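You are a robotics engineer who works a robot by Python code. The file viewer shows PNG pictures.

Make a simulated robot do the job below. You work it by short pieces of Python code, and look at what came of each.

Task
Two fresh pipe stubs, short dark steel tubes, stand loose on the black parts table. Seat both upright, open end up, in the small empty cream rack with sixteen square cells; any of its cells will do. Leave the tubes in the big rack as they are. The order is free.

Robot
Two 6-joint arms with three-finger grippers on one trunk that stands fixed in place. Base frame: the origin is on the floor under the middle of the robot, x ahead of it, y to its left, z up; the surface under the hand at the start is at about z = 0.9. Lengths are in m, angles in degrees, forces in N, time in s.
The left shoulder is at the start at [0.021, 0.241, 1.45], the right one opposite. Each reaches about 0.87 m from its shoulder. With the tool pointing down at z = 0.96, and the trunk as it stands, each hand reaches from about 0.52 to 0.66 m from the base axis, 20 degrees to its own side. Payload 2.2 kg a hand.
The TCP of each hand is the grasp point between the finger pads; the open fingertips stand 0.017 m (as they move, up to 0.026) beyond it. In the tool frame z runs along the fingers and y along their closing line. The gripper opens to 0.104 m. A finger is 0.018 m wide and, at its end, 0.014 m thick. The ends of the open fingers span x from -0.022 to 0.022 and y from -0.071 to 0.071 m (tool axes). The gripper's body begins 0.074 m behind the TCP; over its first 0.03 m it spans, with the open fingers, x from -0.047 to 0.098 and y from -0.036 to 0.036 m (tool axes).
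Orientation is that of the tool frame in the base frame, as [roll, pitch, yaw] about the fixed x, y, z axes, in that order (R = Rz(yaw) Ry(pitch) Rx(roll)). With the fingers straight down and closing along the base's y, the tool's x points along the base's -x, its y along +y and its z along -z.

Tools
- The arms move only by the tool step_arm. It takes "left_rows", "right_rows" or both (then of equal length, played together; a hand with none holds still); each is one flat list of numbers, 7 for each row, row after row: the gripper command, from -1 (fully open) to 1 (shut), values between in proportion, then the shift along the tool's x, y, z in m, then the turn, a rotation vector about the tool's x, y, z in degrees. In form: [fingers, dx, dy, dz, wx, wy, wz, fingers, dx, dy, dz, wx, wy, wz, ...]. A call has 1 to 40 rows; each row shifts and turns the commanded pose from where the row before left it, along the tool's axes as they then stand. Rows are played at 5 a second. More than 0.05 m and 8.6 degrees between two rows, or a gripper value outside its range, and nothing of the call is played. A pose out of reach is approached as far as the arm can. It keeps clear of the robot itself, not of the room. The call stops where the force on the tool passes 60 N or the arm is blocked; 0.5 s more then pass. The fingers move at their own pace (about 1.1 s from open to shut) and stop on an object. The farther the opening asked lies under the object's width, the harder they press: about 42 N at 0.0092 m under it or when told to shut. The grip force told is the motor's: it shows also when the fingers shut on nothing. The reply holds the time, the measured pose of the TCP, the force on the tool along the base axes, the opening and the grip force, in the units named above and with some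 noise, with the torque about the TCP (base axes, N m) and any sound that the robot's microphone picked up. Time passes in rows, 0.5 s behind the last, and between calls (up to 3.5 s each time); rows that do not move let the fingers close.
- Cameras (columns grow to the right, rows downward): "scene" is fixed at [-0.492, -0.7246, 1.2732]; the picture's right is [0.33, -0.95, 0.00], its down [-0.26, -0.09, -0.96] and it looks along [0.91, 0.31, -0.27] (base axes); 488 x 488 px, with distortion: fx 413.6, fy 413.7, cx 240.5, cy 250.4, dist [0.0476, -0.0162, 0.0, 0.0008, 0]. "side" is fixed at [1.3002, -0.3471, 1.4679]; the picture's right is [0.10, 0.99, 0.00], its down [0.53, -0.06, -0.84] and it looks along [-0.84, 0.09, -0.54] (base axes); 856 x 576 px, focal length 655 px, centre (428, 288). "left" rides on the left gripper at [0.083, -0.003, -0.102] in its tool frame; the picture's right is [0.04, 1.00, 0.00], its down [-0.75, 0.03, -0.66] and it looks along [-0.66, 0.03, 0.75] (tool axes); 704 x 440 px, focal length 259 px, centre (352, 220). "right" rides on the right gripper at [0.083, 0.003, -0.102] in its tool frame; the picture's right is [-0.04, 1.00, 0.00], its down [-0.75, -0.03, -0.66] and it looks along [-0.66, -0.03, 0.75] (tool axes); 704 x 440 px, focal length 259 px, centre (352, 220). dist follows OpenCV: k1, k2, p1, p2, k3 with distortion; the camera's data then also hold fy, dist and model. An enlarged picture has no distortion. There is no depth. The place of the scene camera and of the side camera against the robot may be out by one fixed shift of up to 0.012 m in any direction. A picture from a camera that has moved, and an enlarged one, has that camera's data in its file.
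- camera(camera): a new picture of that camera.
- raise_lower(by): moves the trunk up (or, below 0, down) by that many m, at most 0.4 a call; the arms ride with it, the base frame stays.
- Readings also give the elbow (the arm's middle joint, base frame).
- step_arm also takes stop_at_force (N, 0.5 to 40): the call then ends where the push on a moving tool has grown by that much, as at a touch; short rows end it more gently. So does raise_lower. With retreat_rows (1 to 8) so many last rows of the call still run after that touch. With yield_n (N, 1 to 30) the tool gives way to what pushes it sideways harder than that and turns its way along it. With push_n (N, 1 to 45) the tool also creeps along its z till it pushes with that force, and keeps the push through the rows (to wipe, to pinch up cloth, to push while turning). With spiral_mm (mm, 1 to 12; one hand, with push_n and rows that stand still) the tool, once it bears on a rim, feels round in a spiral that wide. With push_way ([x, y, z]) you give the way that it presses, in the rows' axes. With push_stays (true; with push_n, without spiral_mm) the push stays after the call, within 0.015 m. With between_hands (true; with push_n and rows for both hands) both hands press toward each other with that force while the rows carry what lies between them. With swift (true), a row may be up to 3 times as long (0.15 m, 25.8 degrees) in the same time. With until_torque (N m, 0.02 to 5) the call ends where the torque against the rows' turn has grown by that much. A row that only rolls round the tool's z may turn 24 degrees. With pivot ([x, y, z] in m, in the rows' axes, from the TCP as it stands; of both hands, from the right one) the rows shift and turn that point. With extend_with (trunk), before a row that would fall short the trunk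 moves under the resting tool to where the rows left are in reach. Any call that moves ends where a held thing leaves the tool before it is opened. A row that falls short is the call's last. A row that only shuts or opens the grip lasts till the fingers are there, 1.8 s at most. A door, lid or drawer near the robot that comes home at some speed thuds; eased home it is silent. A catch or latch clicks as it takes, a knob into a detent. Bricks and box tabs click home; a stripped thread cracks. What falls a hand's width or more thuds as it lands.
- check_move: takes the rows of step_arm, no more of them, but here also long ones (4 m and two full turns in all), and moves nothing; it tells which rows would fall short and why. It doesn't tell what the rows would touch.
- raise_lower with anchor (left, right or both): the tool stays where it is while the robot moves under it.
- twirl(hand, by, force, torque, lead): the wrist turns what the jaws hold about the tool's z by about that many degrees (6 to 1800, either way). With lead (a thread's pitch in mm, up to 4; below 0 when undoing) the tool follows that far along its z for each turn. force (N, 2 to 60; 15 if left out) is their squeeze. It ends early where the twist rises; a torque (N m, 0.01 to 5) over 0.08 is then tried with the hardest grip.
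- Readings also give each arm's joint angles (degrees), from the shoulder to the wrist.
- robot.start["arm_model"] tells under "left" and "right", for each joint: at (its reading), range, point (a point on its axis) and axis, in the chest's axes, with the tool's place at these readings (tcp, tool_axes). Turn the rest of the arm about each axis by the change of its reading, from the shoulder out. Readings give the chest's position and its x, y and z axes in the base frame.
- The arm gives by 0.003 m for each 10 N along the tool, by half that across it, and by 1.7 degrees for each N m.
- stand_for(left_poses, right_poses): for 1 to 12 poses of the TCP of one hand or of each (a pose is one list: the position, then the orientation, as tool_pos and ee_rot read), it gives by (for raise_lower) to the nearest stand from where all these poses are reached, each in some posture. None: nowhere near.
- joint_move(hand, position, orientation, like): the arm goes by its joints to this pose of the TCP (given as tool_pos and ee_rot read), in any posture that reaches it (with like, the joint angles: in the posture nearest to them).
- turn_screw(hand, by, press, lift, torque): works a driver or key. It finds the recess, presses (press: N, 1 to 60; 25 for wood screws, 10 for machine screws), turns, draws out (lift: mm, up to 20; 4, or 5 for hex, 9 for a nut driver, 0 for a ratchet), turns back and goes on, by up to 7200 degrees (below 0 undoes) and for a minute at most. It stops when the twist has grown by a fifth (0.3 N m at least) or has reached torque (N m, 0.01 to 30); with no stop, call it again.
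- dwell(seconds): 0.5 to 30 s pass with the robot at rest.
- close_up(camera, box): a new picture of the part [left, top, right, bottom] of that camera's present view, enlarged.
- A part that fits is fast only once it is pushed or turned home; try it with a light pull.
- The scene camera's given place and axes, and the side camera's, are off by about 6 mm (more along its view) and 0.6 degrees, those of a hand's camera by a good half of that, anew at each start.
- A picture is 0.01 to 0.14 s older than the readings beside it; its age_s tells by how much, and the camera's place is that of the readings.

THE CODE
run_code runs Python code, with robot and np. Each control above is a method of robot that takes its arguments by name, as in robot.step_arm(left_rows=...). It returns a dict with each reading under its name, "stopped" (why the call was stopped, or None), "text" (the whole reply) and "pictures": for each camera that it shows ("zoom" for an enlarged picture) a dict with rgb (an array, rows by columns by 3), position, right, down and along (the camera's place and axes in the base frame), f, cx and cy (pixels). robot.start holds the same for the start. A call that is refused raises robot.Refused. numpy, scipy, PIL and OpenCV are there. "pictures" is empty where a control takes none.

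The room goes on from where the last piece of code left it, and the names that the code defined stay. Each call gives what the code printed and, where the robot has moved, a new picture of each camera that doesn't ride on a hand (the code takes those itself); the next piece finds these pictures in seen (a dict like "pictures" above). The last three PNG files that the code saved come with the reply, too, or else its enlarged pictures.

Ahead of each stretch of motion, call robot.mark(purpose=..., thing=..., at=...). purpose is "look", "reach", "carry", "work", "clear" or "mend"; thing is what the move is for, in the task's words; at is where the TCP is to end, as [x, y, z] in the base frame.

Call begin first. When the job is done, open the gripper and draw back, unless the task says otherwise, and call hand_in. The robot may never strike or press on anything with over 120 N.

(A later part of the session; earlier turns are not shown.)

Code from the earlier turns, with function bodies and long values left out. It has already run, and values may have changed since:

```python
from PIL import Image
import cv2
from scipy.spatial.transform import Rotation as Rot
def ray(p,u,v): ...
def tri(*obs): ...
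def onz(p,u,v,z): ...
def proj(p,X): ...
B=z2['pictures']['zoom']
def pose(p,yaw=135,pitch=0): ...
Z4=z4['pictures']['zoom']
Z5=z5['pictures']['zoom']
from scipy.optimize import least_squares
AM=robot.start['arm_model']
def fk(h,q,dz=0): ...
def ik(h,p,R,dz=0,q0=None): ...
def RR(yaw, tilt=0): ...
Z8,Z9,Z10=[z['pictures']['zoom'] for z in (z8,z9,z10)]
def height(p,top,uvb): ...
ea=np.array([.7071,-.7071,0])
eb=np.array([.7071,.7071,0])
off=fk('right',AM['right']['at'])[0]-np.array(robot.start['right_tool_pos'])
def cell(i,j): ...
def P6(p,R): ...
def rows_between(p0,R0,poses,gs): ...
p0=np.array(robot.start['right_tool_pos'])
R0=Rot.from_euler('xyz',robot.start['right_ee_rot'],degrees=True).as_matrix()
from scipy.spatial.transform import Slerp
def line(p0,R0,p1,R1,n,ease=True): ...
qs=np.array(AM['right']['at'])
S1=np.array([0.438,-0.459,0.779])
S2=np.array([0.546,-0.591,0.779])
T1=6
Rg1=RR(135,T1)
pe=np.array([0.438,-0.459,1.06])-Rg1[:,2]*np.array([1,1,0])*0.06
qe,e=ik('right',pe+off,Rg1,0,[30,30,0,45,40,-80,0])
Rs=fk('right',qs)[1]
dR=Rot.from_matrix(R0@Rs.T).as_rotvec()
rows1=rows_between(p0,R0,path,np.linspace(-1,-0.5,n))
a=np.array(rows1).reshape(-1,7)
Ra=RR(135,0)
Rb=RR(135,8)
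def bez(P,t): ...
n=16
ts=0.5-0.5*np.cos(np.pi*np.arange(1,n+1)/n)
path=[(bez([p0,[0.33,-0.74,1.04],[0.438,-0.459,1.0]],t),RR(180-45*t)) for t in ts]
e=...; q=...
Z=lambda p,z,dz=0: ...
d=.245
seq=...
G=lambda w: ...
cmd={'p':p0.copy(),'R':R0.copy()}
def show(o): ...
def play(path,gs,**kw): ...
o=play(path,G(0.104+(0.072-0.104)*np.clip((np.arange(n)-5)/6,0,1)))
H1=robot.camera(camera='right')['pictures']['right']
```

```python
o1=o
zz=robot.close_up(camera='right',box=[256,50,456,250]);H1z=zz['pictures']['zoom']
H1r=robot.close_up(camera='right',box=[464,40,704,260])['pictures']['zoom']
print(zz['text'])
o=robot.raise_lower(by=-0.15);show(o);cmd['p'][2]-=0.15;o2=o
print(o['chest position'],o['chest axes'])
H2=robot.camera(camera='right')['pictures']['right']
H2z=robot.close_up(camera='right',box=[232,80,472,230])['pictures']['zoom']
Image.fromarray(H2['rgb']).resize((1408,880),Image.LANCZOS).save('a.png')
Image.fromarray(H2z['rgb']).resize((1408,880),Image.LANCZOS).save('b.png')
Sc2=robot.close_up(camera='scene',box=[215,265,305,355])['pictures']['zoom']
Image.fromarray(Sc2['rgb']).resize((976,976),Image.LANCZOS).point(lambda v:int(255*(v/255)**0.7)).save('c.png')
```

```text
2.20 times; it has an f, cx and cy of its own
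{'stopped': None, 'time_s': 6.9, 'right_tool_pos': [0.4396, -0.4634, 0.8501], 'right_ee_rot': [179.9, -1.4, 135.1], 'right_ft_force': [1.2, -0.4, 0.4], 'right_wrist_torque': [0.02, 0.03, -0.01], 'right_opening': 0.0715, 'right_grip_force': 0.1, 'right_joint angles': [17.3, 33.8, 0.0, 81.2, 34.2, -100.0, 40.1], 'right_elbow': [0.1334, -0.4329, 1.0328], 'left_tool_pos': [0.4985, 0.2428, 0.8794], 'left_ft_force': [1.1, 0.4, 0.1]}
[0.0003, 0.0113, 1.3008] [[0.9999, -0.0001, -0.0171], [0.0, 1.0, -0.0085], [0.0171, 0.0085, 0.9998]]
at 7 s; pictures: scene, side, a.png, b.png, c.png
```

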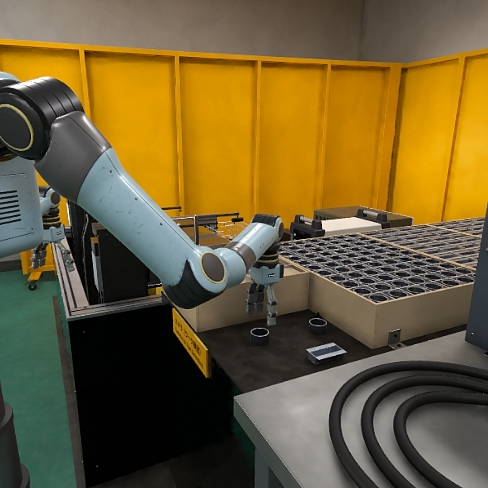

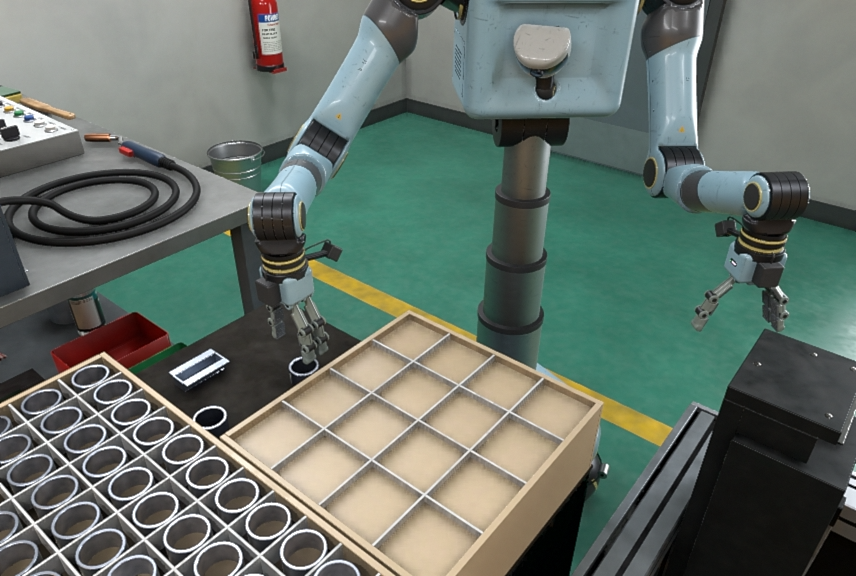

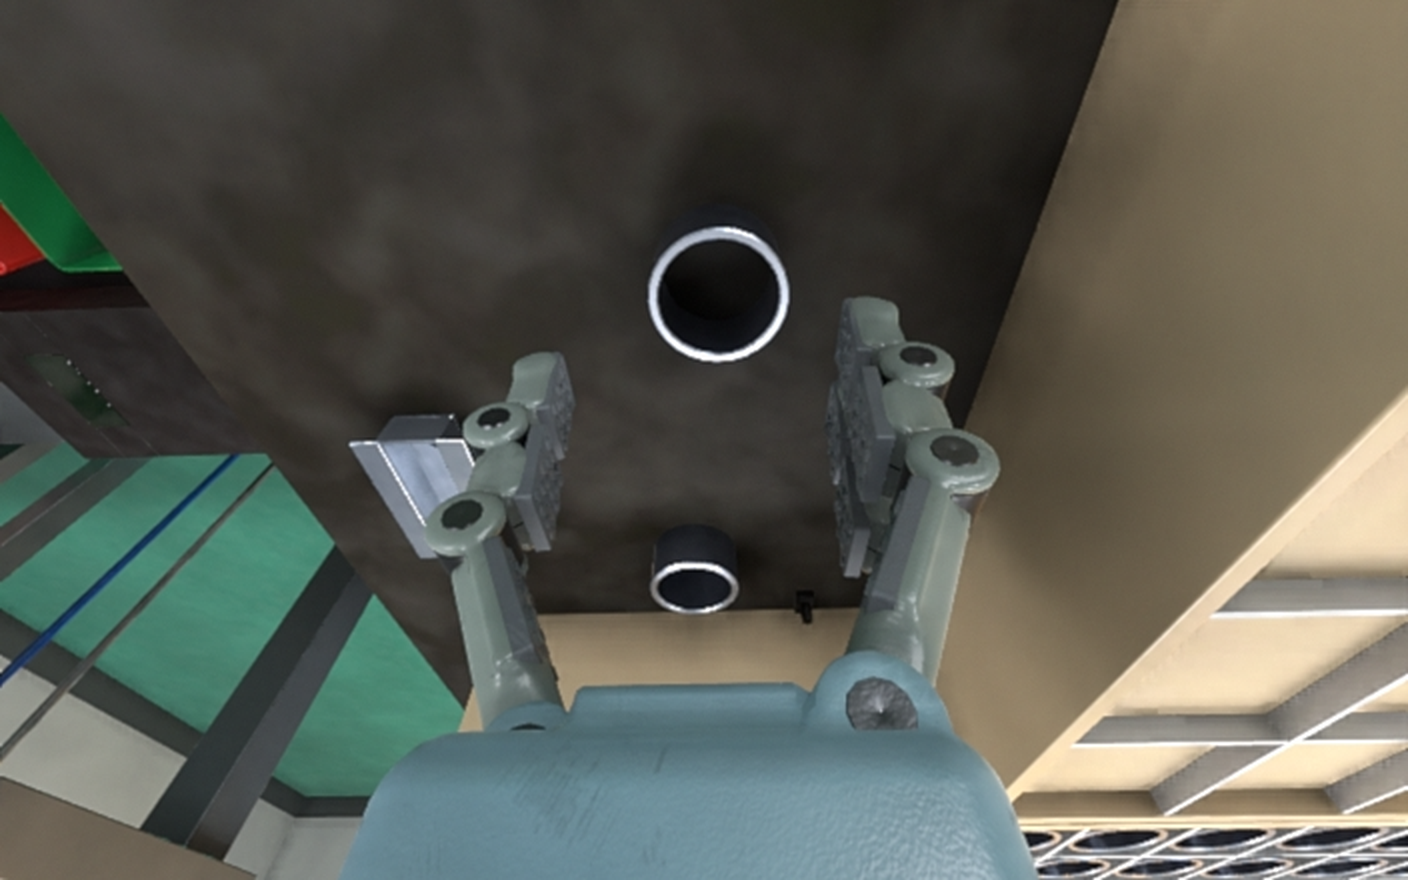

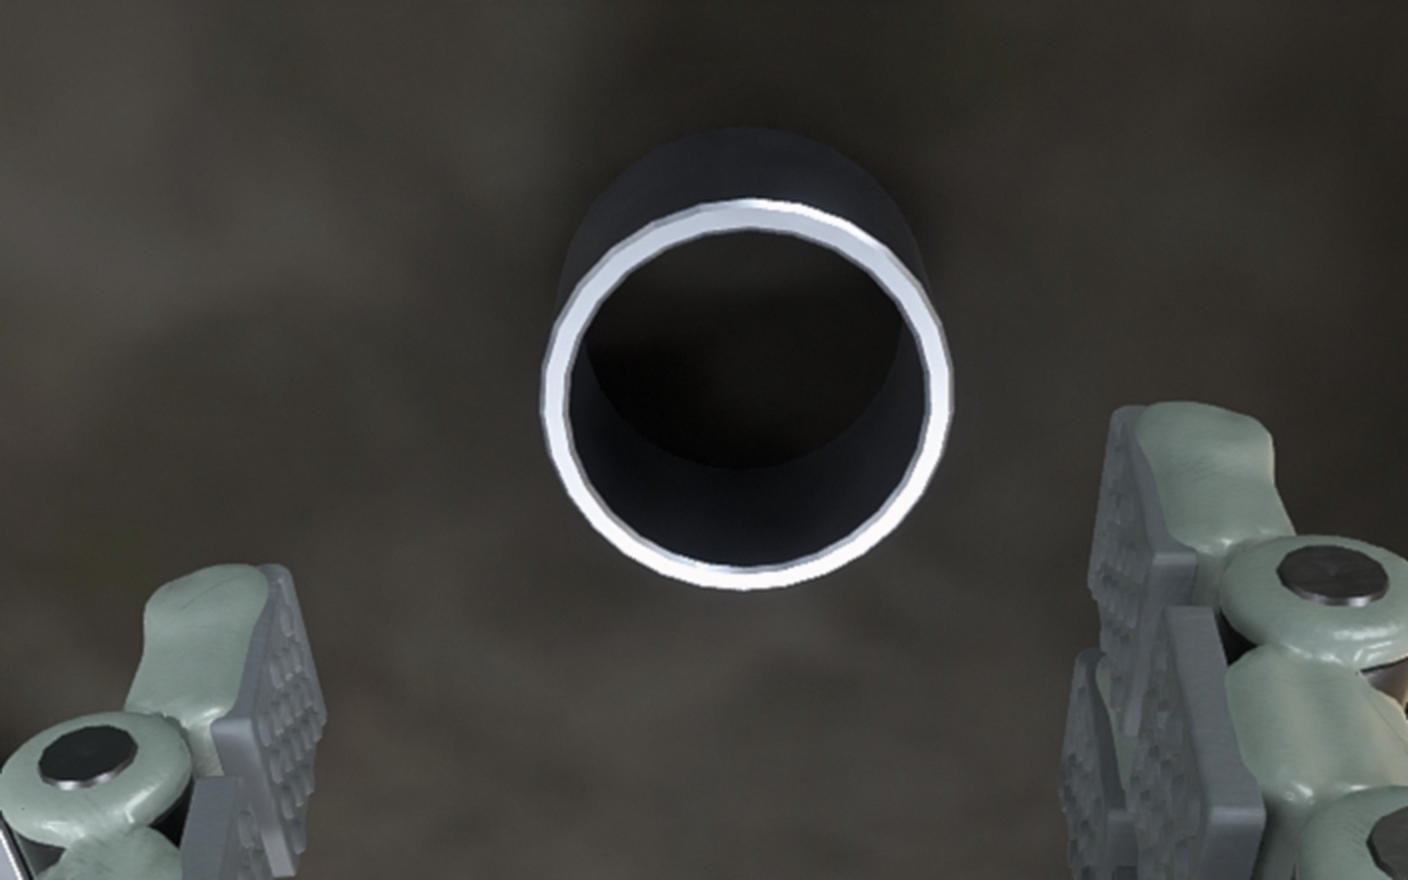

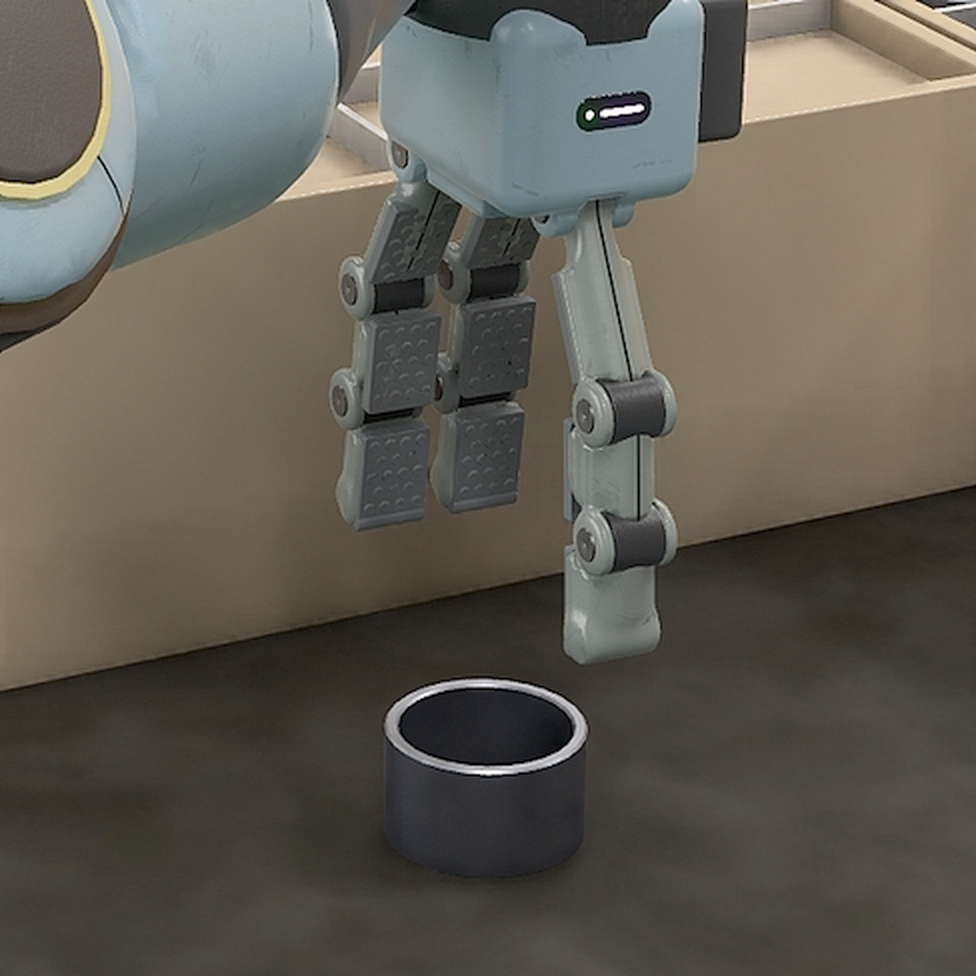

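```python
def rim(p,X,thr=110,rad=0.0243):
    g=p['rgb'].astype(float).mean(2)
    a=np.linspace(0,2*np.pi,60);poly=proj(p,X+1.35*rad*np.c_[np.cos(a),np.sin(a),0*a])
    m=np.zeros(g.shape,np.uint8);cv2.fillPoly(m,[poly.astype(np.int32)],1)
    cs,_=cv2.findContours(((g>thr)&(m>0)).astype(np.uint8),cv2.RETR_EXTERNAL,cv2.CHAIN_APPROX_NONE)
    return max(cs,key=cv2.contourArea)[:,0,:].astype(float)+0.5
def circ(p,uv,z):
    P=np.array([onz(p,u,v,z)[:2] for u,v in uv]);s=np.linalg.lstsq(np.c_[2*P,np.ones(len(P))],(P**2).sum(1),rcond=None)[0]
    rr=np.sqrt(s[2]+s[0]**2+s[1]**2);return s[:2],2*rr,np.std(np.linalg.norm(P-s[:2],axis=1))
H2y=robot.close_up(camera='right',box=[290,250,410,325])['pictures']['zoom']
for z in (0.774,0.777,0.78,0.783):
    print(z,'s1',circ(H1z,rim(H1z,S1),z),circ(H2z,rim(H2z,S1,80),z))
    print(z,'s2',circ(H1z,rim(H1z,S2),z),circ(H2y,rim(H2y,S2,90),z))
def tool(o): return np.array(o['right_tool_pos']),Rot.from_euler('xyz',o['right_ee_rot'],degrees=True).as_matrix()
pt,Rt=tool(o2)
def in_tool(p,u,v,axis,val,pt,Rt):
    oo,d=ray(p,u,v);oo=Rt.T@(oo-pt);d=Rt.T@d;return oo+d*(val-oo[axis])/d[axis]
print('tips',in_tool(H2z,288/2,566/2,1,-0.0357,pt,Rt),in_tool(H2z,327/2,715/2,1,-0.0357,pt,Rt),in_tool(H2z,1112/2,408/2,1,0.0357,pt,Rt),in_tool(H2z,1088/2,585/2,1,0.0357,pt,Rt),in_tool(H2z,1077/2,652/2,1,0.0357,pt,Rt),in_tool(H2z,1060/2,780/2,1,0.0357,pt,Rt))
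print('tips x',in_tool(H2z,288/2,566/2,0,0.009,pt,Rt),in_tool(H2z,1112/2,408/2,0,0.022,pt,Rt))
print('scene tips',in_tool(Sc2,357/2,528/2,1,0.0357,pt,Rt),in_tool(Sc2,517/2,501/2,1,0.0357,pt,Rt),'stub',in_tool(Sc2,487/2,727/2,1,0.003,pt,Rt))
print('grid',tri((H1,1071/2,462/2),(H2,1283/2,745/2)), onz(H1,1267/2,122/2,.87),onz(H1,1147/2,334/2,.87),onz(H1,1071/2,462/2,.87),onz(H1,1323/2,328/2,.87),onz(H1,1047/2,132/2,.87),onz(H1,976/2,339/2,.87))
print('wall end',tri((H1,976/2,339/2),(H2,1212/2,615/2)))
```

```text
0.774 s1 (array([ 0.4425, -0.4577]), np.float64(0.04968109631320703), np.float64(0.0002256807089074645)) (array([ 0.4459, -0.46  ]), np.float64(0.05207371113840681), np.float64(9.701201418504337e-05))
0.774 s2 (array([ 0.5554, -0.5948]), np.float64(0.04838890681931707), np.float64(0.00039277779862960496)) (array([ 0.5621, -0.6018]), np.float64(0.047776367405561126), np.float64(0.0017714663227713402))
0.777 s1 (array([ 0.442 , -0.4572]), np.float64(0.04923026966788027), np.float64(0.0002236327895888848)) (array([ 0.4449, -0.4591]), np.float64(0.051212514151546006), np.float64(9.540762585783766e-05))
0.777 s2 (array([ 0.5539, -0.593 ]), np.float64(0.04794980603146104), np.float64(0.0003892135717817891)) (array([ 0.5592, -0.5985]), np.float64(0.04698624005045635), np.float64(0.001742169746319789))
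0.78 s1 (array([ 0.4414, -0.4567]), np.float64(0.04877944302259712), np.float64(0.0002215848702703072)) (array([ 0.4439, -0.4581]), np.float64(0.05035131716469254), np.float64(9.38032375306311e-05))
0.78 s2 (array([ 0.5523, -0.5913]), np.float64(0.0475107052436546), np.float64(0.00038564934493396914)) (array([ 0.5562, -0.5952]), np.float64(0.04619611269531503), np.float64(0.001712873169868206))
0.783 s1 (array([ 0.4409, -0.4562]), np.float64(0.04832861637727494), np.float64(0.0002195369509517276)) (array([ 0.4429, -0.4572]), np.float64(0.04949012017785799), np.float64(9.219884920342602e-05))
0.783 s2 (array([ 0.5508, -0.5896]), np.float64(0.047071604455800053), np.float64(0.00038208511808614405)) (array([ 0.5533, -0.5919]), np.float64(0.04540598534025996), np.float64(0.001683576593416685))
tips [ 0.0122 -0.0357  0.0154] [-0.005  -0.0357  0.0158] [0.0263 0.0357 0.0123] [0.0099 0.0357 0.0115] [0.0025 0.0357 0.0119] [-0.0121  0.0357  0.0111]
tips x [ 0.009  -0.0375  0.0207] [0.022 0.038 0.021]
scene tips [0.0236 0.0357 0.0302] [-0.0202  0.0357  0.0308] stub [0.0044 0.003  0.0712]
grid (array([ 0.6746, -0.4077,  0.8826]), [0.0025, 0.0025]) [ 0.5669 -0.2778  0.87  ] [ 0.6317 -0.3427  0.87  ] [ 0.6912 -0.4053  0.87  ] [ 0.6922 -0.2817  0.87  ] [ 0.5077 -0.3378  0.87  ] [ 0.5716 -0.4027  0.87  ]
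wall end (array([ 0.5622, -0.4022,  0.8818]), [0.0004, 0.0004])
at 7 s; pictures: 110_zoom.png
```

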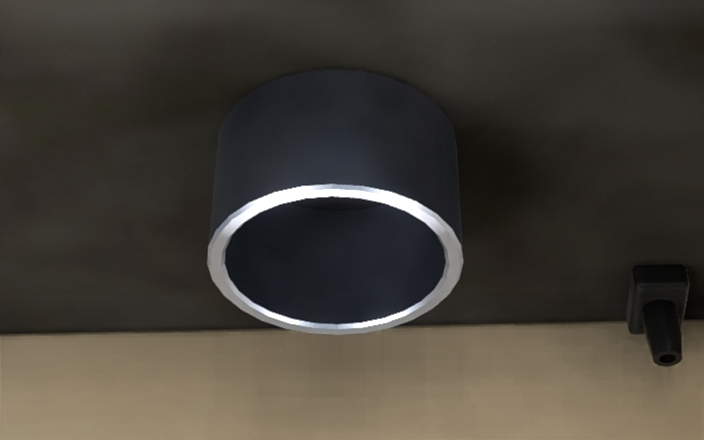

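```python
def adj(p,x):
    M=np.c_[p['right'],p['down'],p['along']];M2=M@Rot.from_rotvec(x[3:]).as_matrix()
    q={k:v for k,v in p.items()};q['position']=np.array(p['position'])+M@x[:3];q['right'],q['down'],q['along']=M2.T;return q
def cen(p,X,thr,z=0.787):
    c=circ(p,rim(p,X,thr),z)[0];return tuple(proj(p,np.r_[c,z]))
obs={'s1':[('h',H1z,*cen(H1z,S1,110)),('h',H2z,*cen(H2z,S1,80)),('c',Z9,161/2,456/2),('d',B,684.5,173.5),('h',Z5,419,127)],
 's2':[('h',H1z,*cen(H1z,S2,110)),('h',H2y,335.5,264),('c',Z9,791/2,350/2),('d',B,238,418.5)],
 'g11':[('h',H1,1267/2,122/2),('d',Z8,647,121),('c',Z10,219/2,499/2)],
 'g21':[('h',H1,1147/2,334/2),('d',Z8,410,299),('c',Z10,513/2,456/2)],
 'g31':[('h',H1,1070/2,466/2),('h',H2,1283/2,745/2),('d',Z8,139,503),('c',Z10,786/2,414/2)],
 'g22':[('h',H1,1323/2,328/2),('d',Z8,676,455),('c',Z10,388/2,374/2)],
 'g20':[('h',H1,976/2,339/2),('h',H2,1212/2,615/2),('d',Z8,174,162)],
 'g10':[('h',H1,1047/2,132/2),('d',Z4,353,94)]}
names=list(obs);X0=np.array([tri(*[x[1:] for x in obs[k]])[0] for k in names])
def res(x):
    cam={'h':x[:6],'c':x[6:12],'d':x[12:18]};r=[]
    r+=list(x[:6]/([.0035]*3+[.006]*3))+list(x[6:18]/(([.009]*3+[.0105]*3)*2))
    xc,Y1,z1_,Y2,z2_,dy,zt=x[18:25];r+=[(xc-.0115)/.002,(dy-.0015)/.001,(zt-.0235)/.001]
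    Ft=[([xc,-Y1,z1_],[('h',H2z,87/2,757/2),('c',Sc2,587/2,543/2)]),([xc+.013,Y1,z1_],[('h',H2z,1333/2,572/2),('c',Sc2,340/2,401/2)]),
        ([xc,-Y2,z2_],[('h',H2,459/2,513/2),('c',Sc2,587/2,414/2)]),([xc+.013,Y2,z2_],[('h',H2,955/2,450/2),('c',Sc2,349/2,289/2)]),
        ([.009,-.0357-dy,zt],[('h',H2z,285/2,566/2)]),([.022,.0357+dy,zt],[('h',H2z,1115/2,408/2),('c',Sc2,357/2,528/2)]),([-.022,.0357+dy,zt],[('c',Sc2,517/2,501/2)]),([-.004,.0357+dy,zt],[('h',H2z,1079/2,652/2)])]
    items=[(pt+Rt@np.array(a),b,.0005) for a,b in Ft]+[(x[25+3*i:28+3*i],obs[k],.001) for i,k in enumerate(names)]
    for X,ob,s in items:
        for c,p,u,v in ob:
            q=adj(p,cam[c]);dep=(X-q['position'])@q['along'];r+=list((proj(q,X)-[u,v])*dep/p['f']/s)
    Xs=x[25:].reshape(-1,3);r+=[(Xs[0,2]-Xs[1,2])/.0003]+list((Xs[3:,2]-Xs[2,2])/.0003)
    return np.array(r)
s=least_squares(res,np.r_[np.zeros(18),.0115,.045,-.007,.045,-.035,.0015,.0235,X0.ravel()],x_scale=.001)
print(np.sqrt(np.mean(s.fun**2)),np.abs(s.fun).max());print(s.x[:18].reshape(3,6));print(s.x[18:25])
W=dict(zip(names,s.x[25:].reshape(-1,3)));print(W);CAM={'h':s.x[:6],'c':s.x[6:12],'d':s.x[12:18]}
print('s1 in tool',Rt.T@(W['s1']-pt))
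hz=adj(H2z,CAM['h']);print(circ(hz,rim(H2z,S1,80),W['s1'][2]),'h',height(hz,onz(hz,748/2,198/2,W['s1'][2]),(748/2,127/2)))
```

```text
0.4160695956798088 1.812355035577863
[[-0.0001 -0.0023  0.0019 -0.0059 -0.0008  0.0019]
 [-0.0032 -0.0008  0.0004  0.006   0.0027 -0.0047]
 [ 0.0022 -0.0072  0.0012 -0.0006  0.0028 -0.0061]]
[ 0.0099  0.0476 -0.0059  0.0449 -0.0354  0.0023  0.0233]
{'s1': array([ 0.4408, -0.4561,  0.7864]), 's2': array([ 0.5489, -0.5879,  0.7864]), 'g11': array([ 0.5592, -0.2848,  0.8786]), 'g21': array([ 0.621 , -0.3467,  0.8786]), 'g31': array([ 0.6818, -0.4091,  0.8786]), 'g22': array([ 0.6791, -0.2886,  0.8786]), 'g20': array([ 0.5641, -0.4029,  0.8786]), 'g10': array([ 0.5024, -0.3414,  0.8786])}
s1 in tool [0.0027 0.006  0.0638]
(array([ 0.4411, -0.4558]), np.float64(0.04787222601667212), np.float64(9.965941716433998e-05)) h 0.02549647845133496
at 7 s; pictures: none, as the robot has not moved
```

```python
def sync(o): cmd['p'],cmd['R']=tool(o)
sync(o2)
g1=np.array([0.441,-0.456,0.798])
robot.mark(purpose='reach',thing='near pipe stub',at=g1.tolist())
n=7;ts=0.5-0.5*np.cos(np.pi*np.arange(1,n+1)/n);sl=Slerp([0,1],Rot.from_matrix([cmd['R'],Ra]))
o=play([(bez([cmd['p'],g1+[0,0,.028],g1],t),sl(min(1,t*1.5)).as_matrix()) for t in ts],G(0.072))
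def look(box=[232,120,472,270],sbox=[225,285,295,355],cam='scene'):
    h=robot.close_up(camera='right',box=box)['pictures']['zoom'];c=robot.close_up(camera=cam,box=sbox)['pictures']['zoom']
    Image.fromarray(h['rgb']).resize((h['rgb'].shape[1]*2,h['rgb'].shape[0]*2),Image.LANCZOS).save('a.png')
    im=Image.fromarray(c['rgb'])
    if cam=='scene': im=im.resize((976,976),Image.LANCZOS).point(lambda v:int(255*(v/255)**0.7))
    im.save('b.png')
    return adj(h,CAM['h']),adj(c,CAM['c' if cam=='scene' else 'd'])
h,c=look();pt,Rt=tool(o)
cc=circ(h,rim(h,W['s1'],130,0.021),W['s1'][2]);print(cc,Rt.T@(np.r_[cc[0],W['s1'][2]]-pt))
```

```text
{'stopped': None, 'time_s': 8.5, 'right_tool_pos': [0.4415, -0.4548, 0.7998], 'right_ee_rot': [-179.9, 0.0, 135.0], 'right_ft_force': [0.4, 0.0, 0.0], 'right_wrist_torque': [0.03, -0.01, 0.04], 'right_opening': 0.0715, 'right_grip_force': 0.1, 'right_joint angles': [16.4, 29.5, 0.0, 75.3, 28.9, -92.6, 37.9], 'right_elbow': [0.1323, -0.4115, 1.0188], 'left_tool_pos': [0.4988, 0.2417, 0.8798], 'left_ft_force': [-0.3, -0.8, -0.1]}
(array([ 0.442 , -0.4566]), np.float64(0.047543698033317545), np.float64(0.00022980445276369867)) [-0.0016 -0.0009  0.0134]
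at 9 s; pictures: scene, side, a.png, b.png
```

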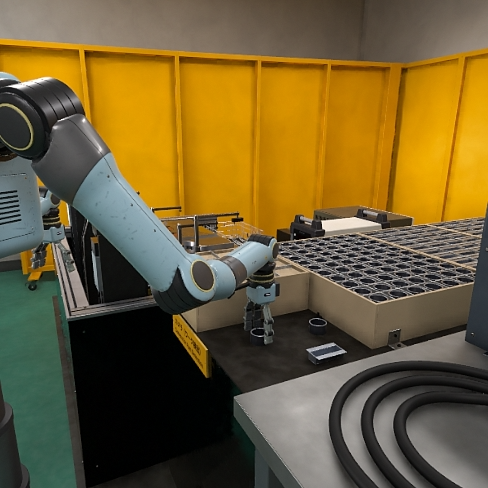

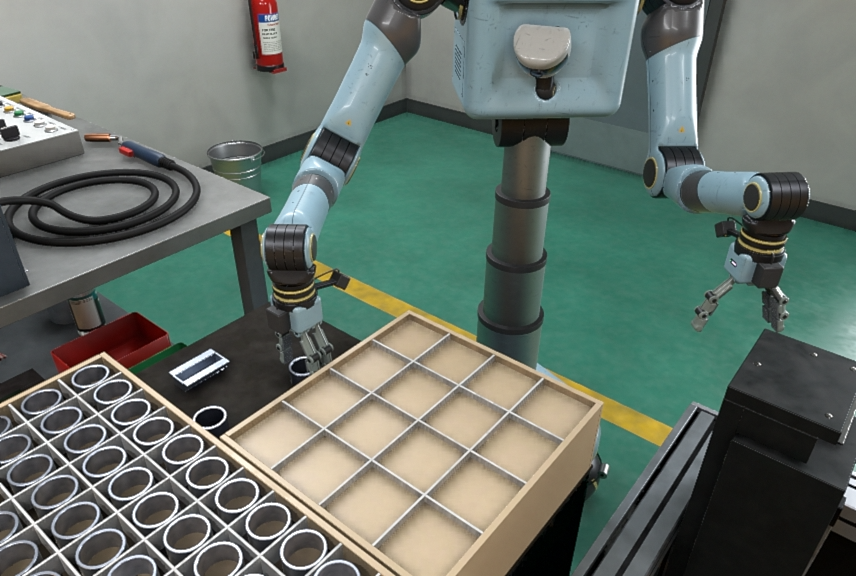

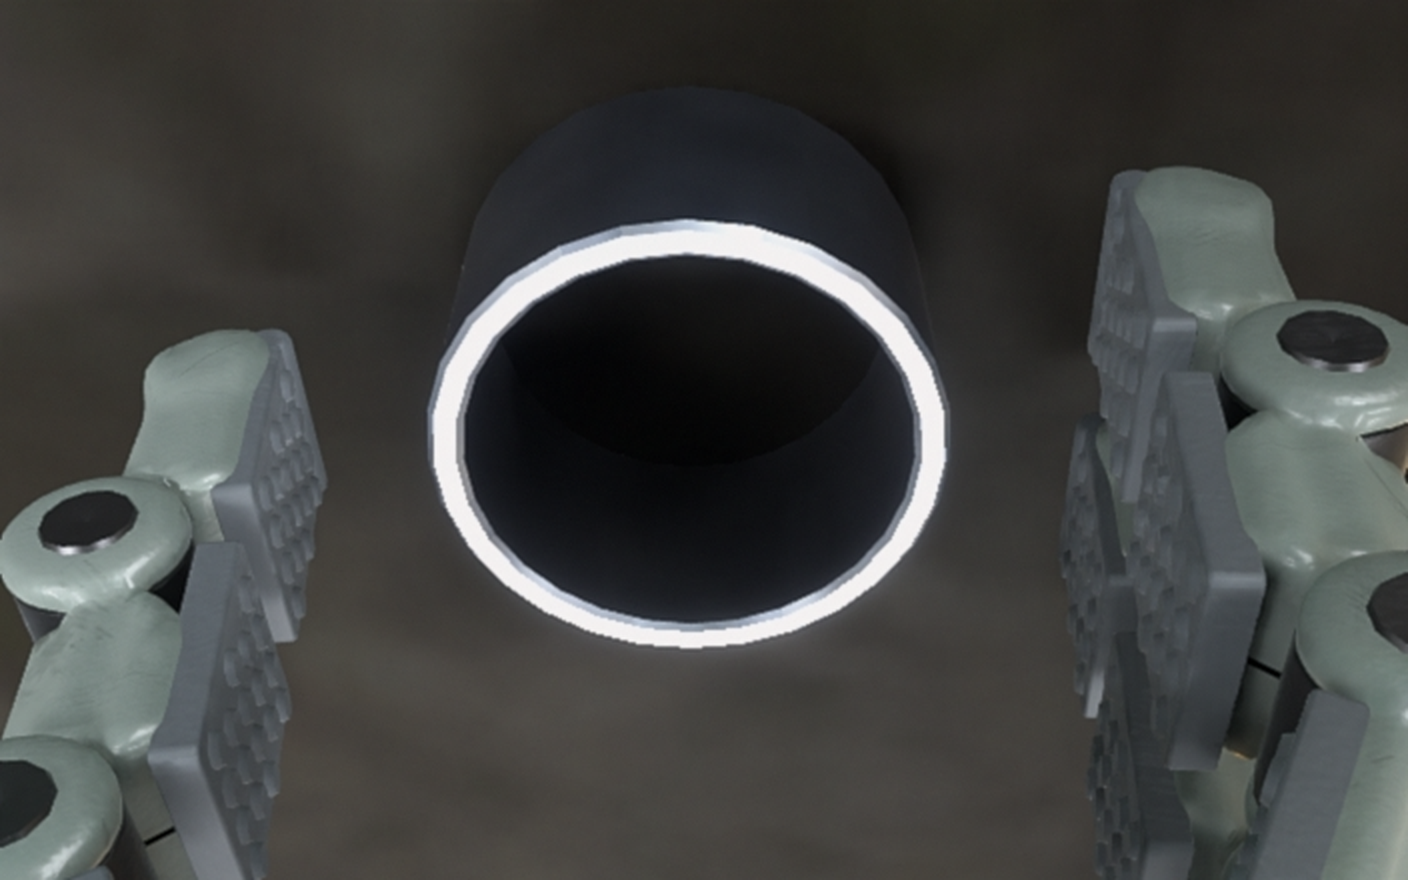

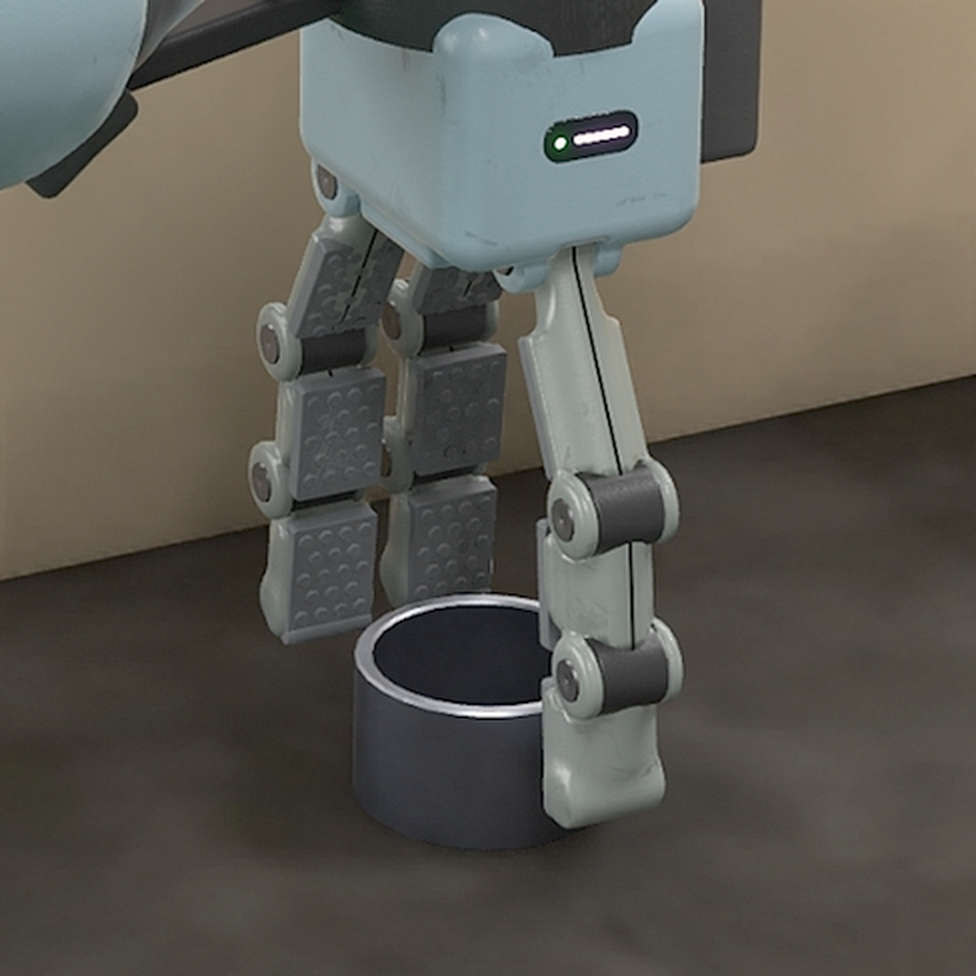

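```python
sync(o);gh=G(0.041)
pg=np.array([0.4415,-0.4562,0.7978])
o=play([(pg,cmd['R'])]*3,[G(0.058),gh,gh])
h,c=look();pt,Rt=tool(o);og1=o
```

```text
{'stopped': None, 'time_s': 9.6, 'right_tool_pos': [0.4427, -0.4566, 0.797], 'right_ee_rot': [-179.9, 0.1, 135.0], 'right_ft_force': [0.0, -1.1, 0.3], 'right_wrist_torque': [0.02, 0.03, -0.01], 'right_opening': 0.0464, 'right_grip_force': 23.0, 'right_joint angles': [16.5, 29.5, 0.0, 74.7, 28.8, -92.1, 37.6], 'right_elbow': [0.1351, -0.4108, 1.0192], 'left_tool_pos': [0.4988, 0.2418, 0.8798], 'left_ft_force': [0.2, -0.2, -0.5]}
at 10 s; pictures: scene, side, a.png, b.png
```

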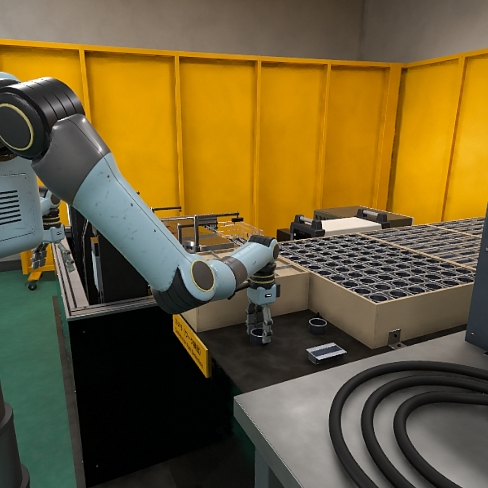

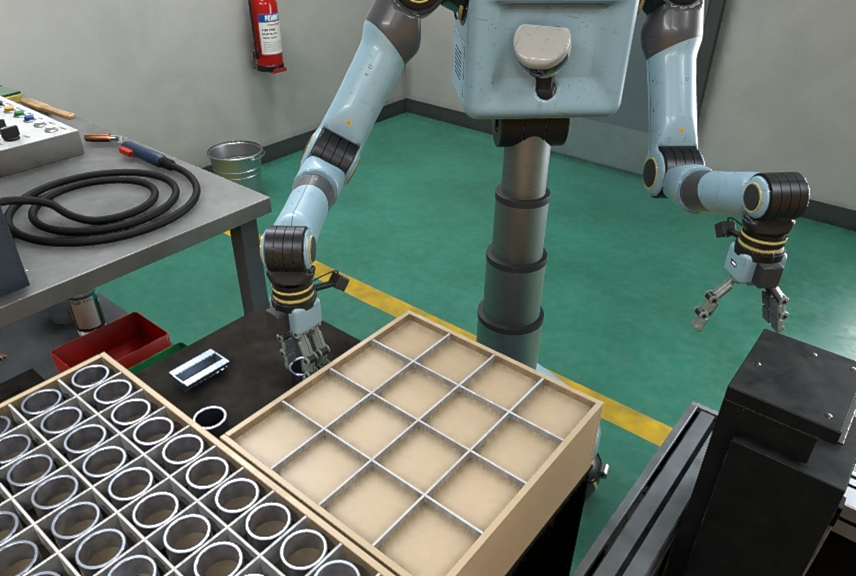

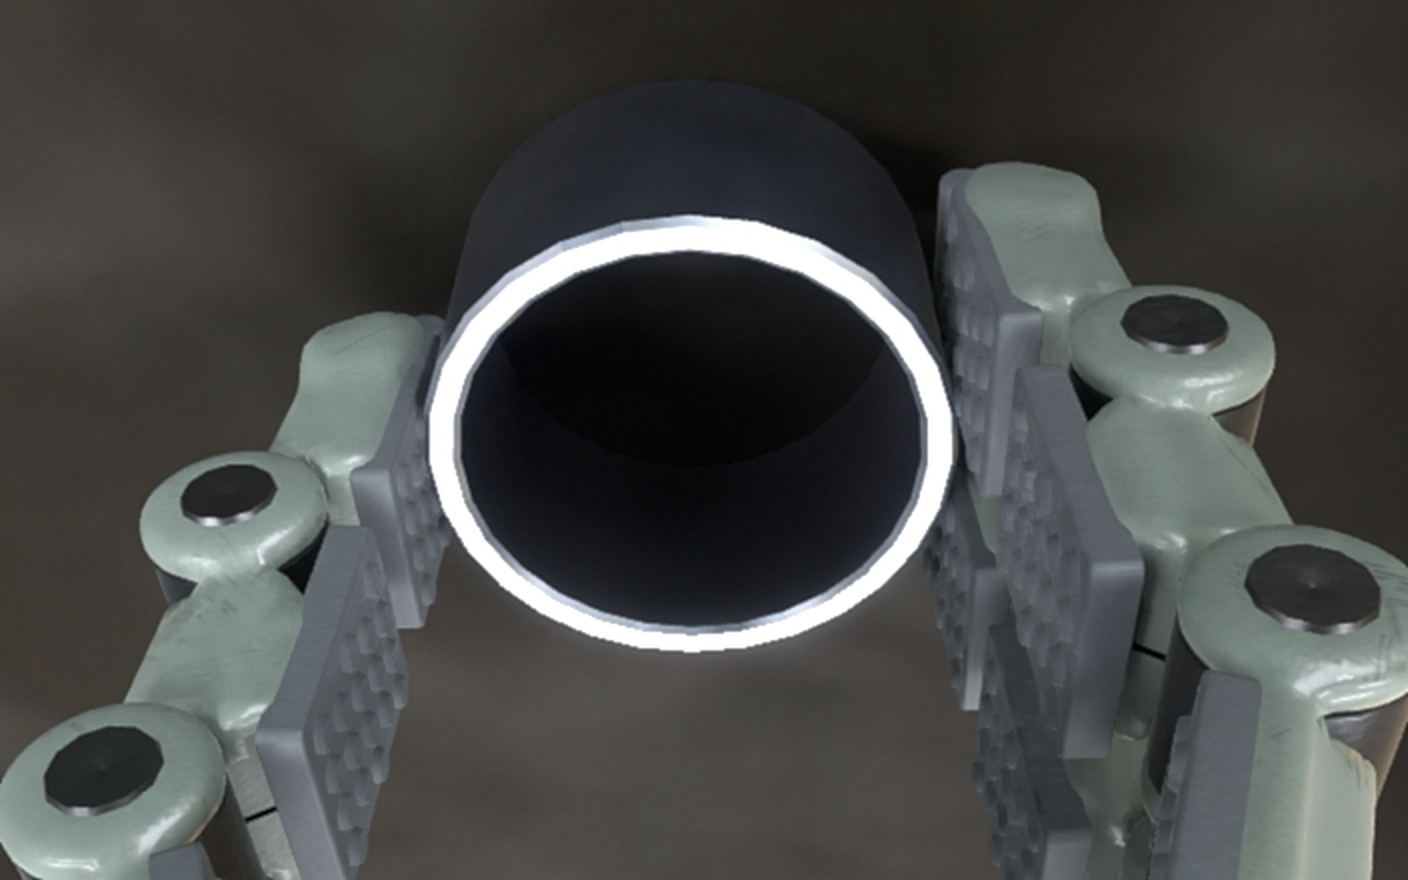

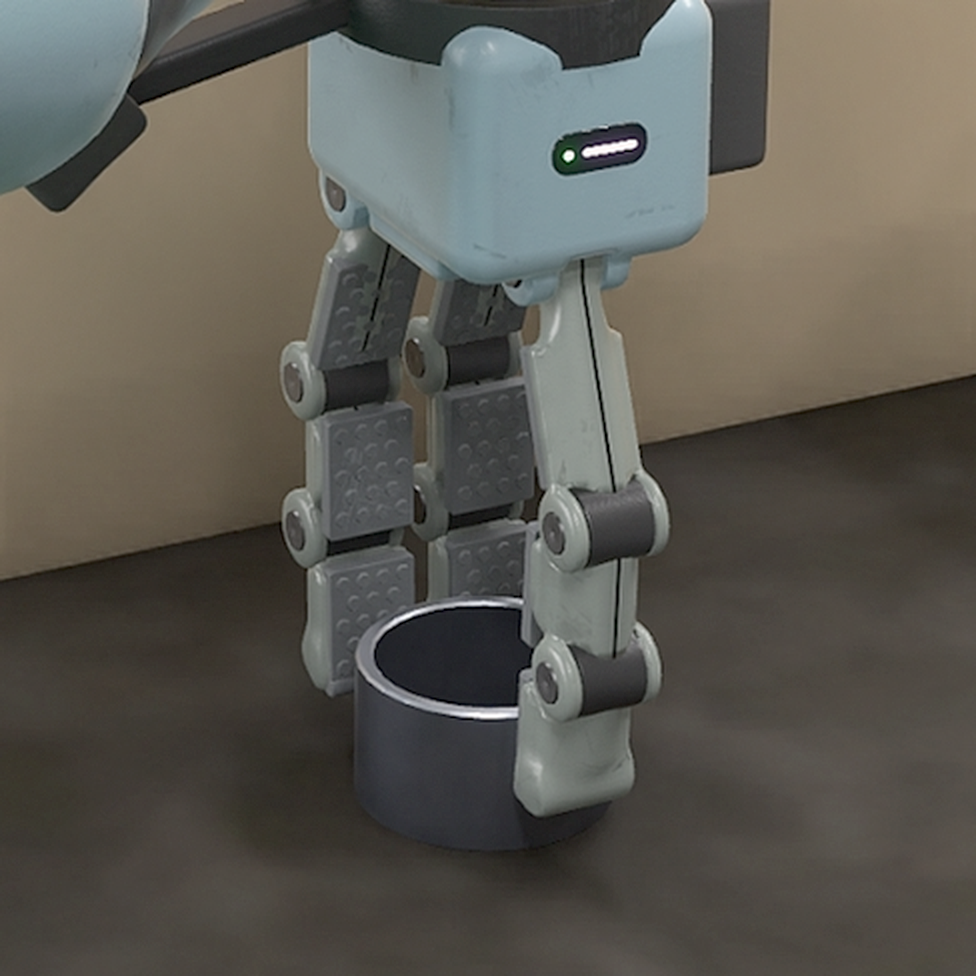

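```python
C21=(W['g10']+W['g20']+W['g11']+W['g21'])/4-0.0007*eb
def curve(P,n):
    u=np.linspace(0,1,400);X=np.array([bez(P,t) for t in u]);L=np.r_[0,np.cumsum(np.linalg.norm(np.diff(X,axis=0),axis=1))]
    ts=0.5-0.5*np.cos(np.pi*np.arange(1,n+1)/n)
    return [bez(P,np.interp(t*L[-1],L,u)) for t in ts],ts
sync(o);a=cmd['p'].copy()
ps,ts=curve([a,Z(a,.93),Z(a,.955),Z(C21,.955),Z(C21,.924)],16)
for p in ps: print(p,round((W['g20']-p)@eb-0.008,3))
path=[(p,Ra) for p in ps]
ck=robot.check_move(right_rows=rows_between(cmd['p'],cmd['R'],path,[gh]*len(path)))['text'];print(ck)
if ck.startswith('every'):
    robot.mark(purpose='carry',thing='near pipe stub',at=Z(C21,.9055).tolist())
    o=play(path,gh)
    h,c=look([192,90,512,290],[300,320,450,421],'side');pt,Rt=tool(o);print(C21,Rt.T@(C21-pt))
```

```text
[ 0.4427 -0.4566  0.7997] 0.116
[ 0.4427 -0.4566  0.8077] 0.116
[ 0.4427 -0.4566  0.8207] 0.116
[ 0.443  -0.4563  0.8381] 0.115
[ 0.4438 -0.4555  0.8594] 0.114
[ 0.4464 -0.4531  0.8833] 0.111
[ 0.4532 -0.4467  0.9079] 0.101
[ 0.4666 -0.434   0.9278] 0.083
[ 0.4846 -0.4169  0.9391] 0.058
[ 0.5034 -0.3991  0.9438] 0.032
[ 0.521  -0.3825  0.9443] 0.008
[ 0.5364 -0.3679  0.9422] -0.013
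[ 0.5487 -0.3563  0.9382] -0.03
[ 0.5572 -0.3482  0.9327] -0.042
[ 0.5608 -0.3447  0.9266] -0.047
[ 0.5612 -0.3444  0.924 ] -0.047
every row is in reach
{'stopped': 'stopped in row 9 (right hand): the held thing left the tool; the commanded pose is now the measured one', 'time_s': 11.7, 'right_tool_pos': [0.4752, -0.4237, 0.9336], 'right_ee_rot': [-179.9, 0.0, 135.0], 'right_ft_force': [0.0, 0.8, 0.5], 'right_wrist_torque': [-0.02, 0.03, -0.02], 'right_opening': 0.0404, 'right_grip_force': 0.0, 'right_joint angles': [26.1, 30.0, 0.0, 87.5, 29.9, -112.9, 43.9], 'right_elbow': [0.1793, -0.413, 1.0423], 'left_tool_pos': [0.4993, 0.2421, 0.8793], 'left_ft_force': [0.1, 0.1, -0.4]}
[ 0.5612 -0.3444  0.8786] [-0.0047  0.1169  0.0548]
at 12 s; pictures: scene, side, a.png, b.png
```

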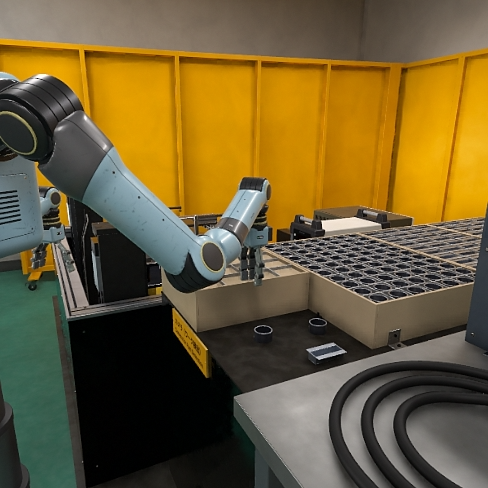

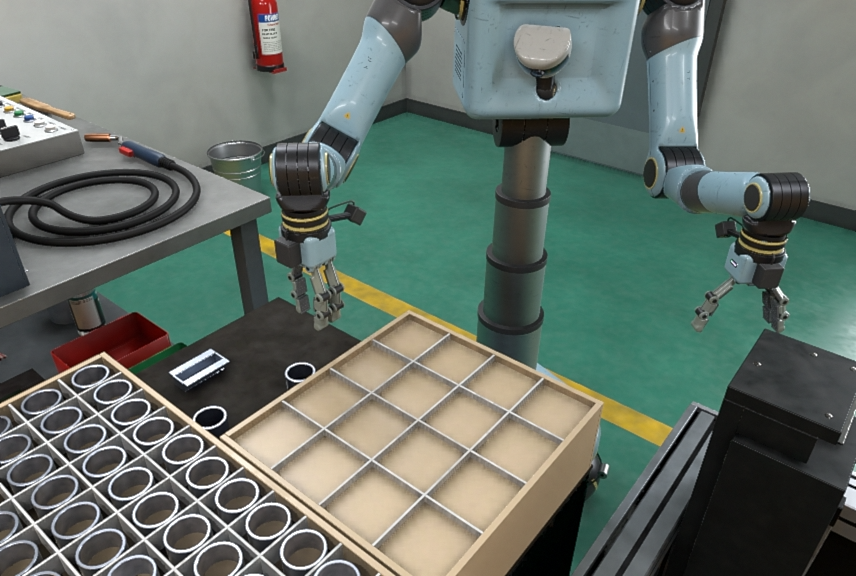

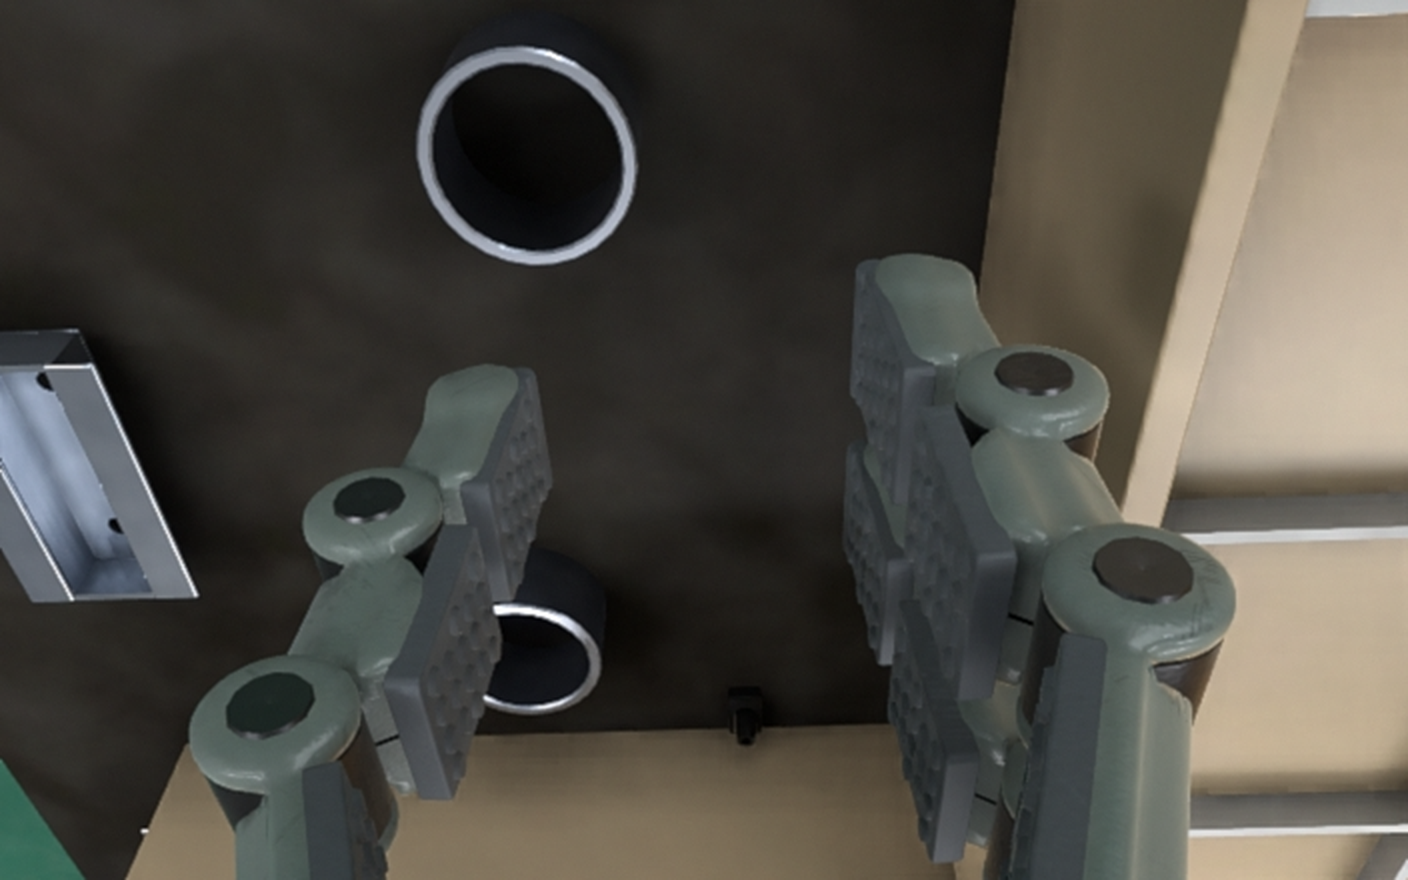

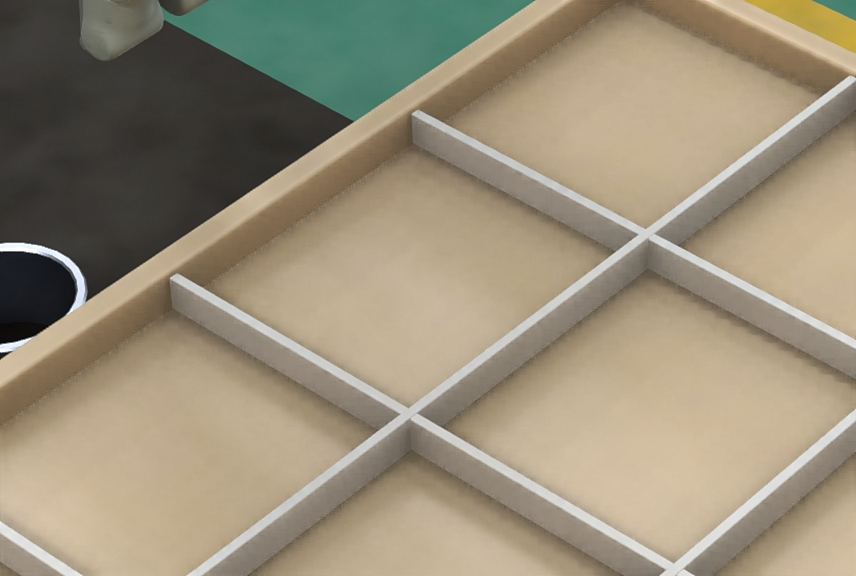

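```python
print(o['text']);oslip=o
X=onz(h,528/2,156/2,W['s1'][2]);cc=circ(h,rim(h,X,80),W['s1'][2]);print(cc)
s1=np.r_[cc[0],W['s1'][2]]
hh,c=look([232,80,392,180],[240,300,300,360]);print(proj(c,s1)*2)
```

```text
time_s: 11.7
left_tool_pos: [0.4993, 0.2421, 0.8793]
left_ee_rot: [-179.9, 0.1, 179.9]
left_ft_force: [0.1, 0.1, -0.4]
left_wrist_torque: [0.01, 0.02, 0.0]
left_opening: 0.104
left_grip_force: 0.2
left_joint angles: [26.1, -1.2, 0.0, 86.9, -1.6, -111.9, -0.2]
left_elbow: [0.1973, 0.2324, 1.002]
right_tool_pos: [0.4752, -0.4237, 0.9336]
right_ee_rot: [-179.9, 0.0, 135.0]
right_ft_force: [0.0, 0.8, 0.5]
right_wrist_torque: [-0.02, 0.03, -0.02]
right_opening: 0.0404
right_grip_force: 0.0
right_joint angles: [26.1, 30.0, 0.0, 87.5, 29.9, -112.9, 43.9]
right_elbow: [0.1793, -0.413, 1.0423]
right joints allow a turn about the tool's z of: [120.0, -210.0]
trunk travel left (down, up): [-0.491, 0.25]
chest position: [0.0009, 0.011, 1.3006]
chest axes: [[0.9998, -0.0003, -0.0178], [0.0002, 1.0, -0.0091], [0.0178, 0.0091, 0.9998]]
heard: thud
stopped in row 9 (right hand): the held thing left the tool; the commanded pose is now the measured one
(array([ 0.4561, -0.4609]), np.float64(0.04745840824326632), np.float64(0.00019443916855438204))
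[377.3891 481.9769]
at 12 s; pictures: a.png, b.png
```

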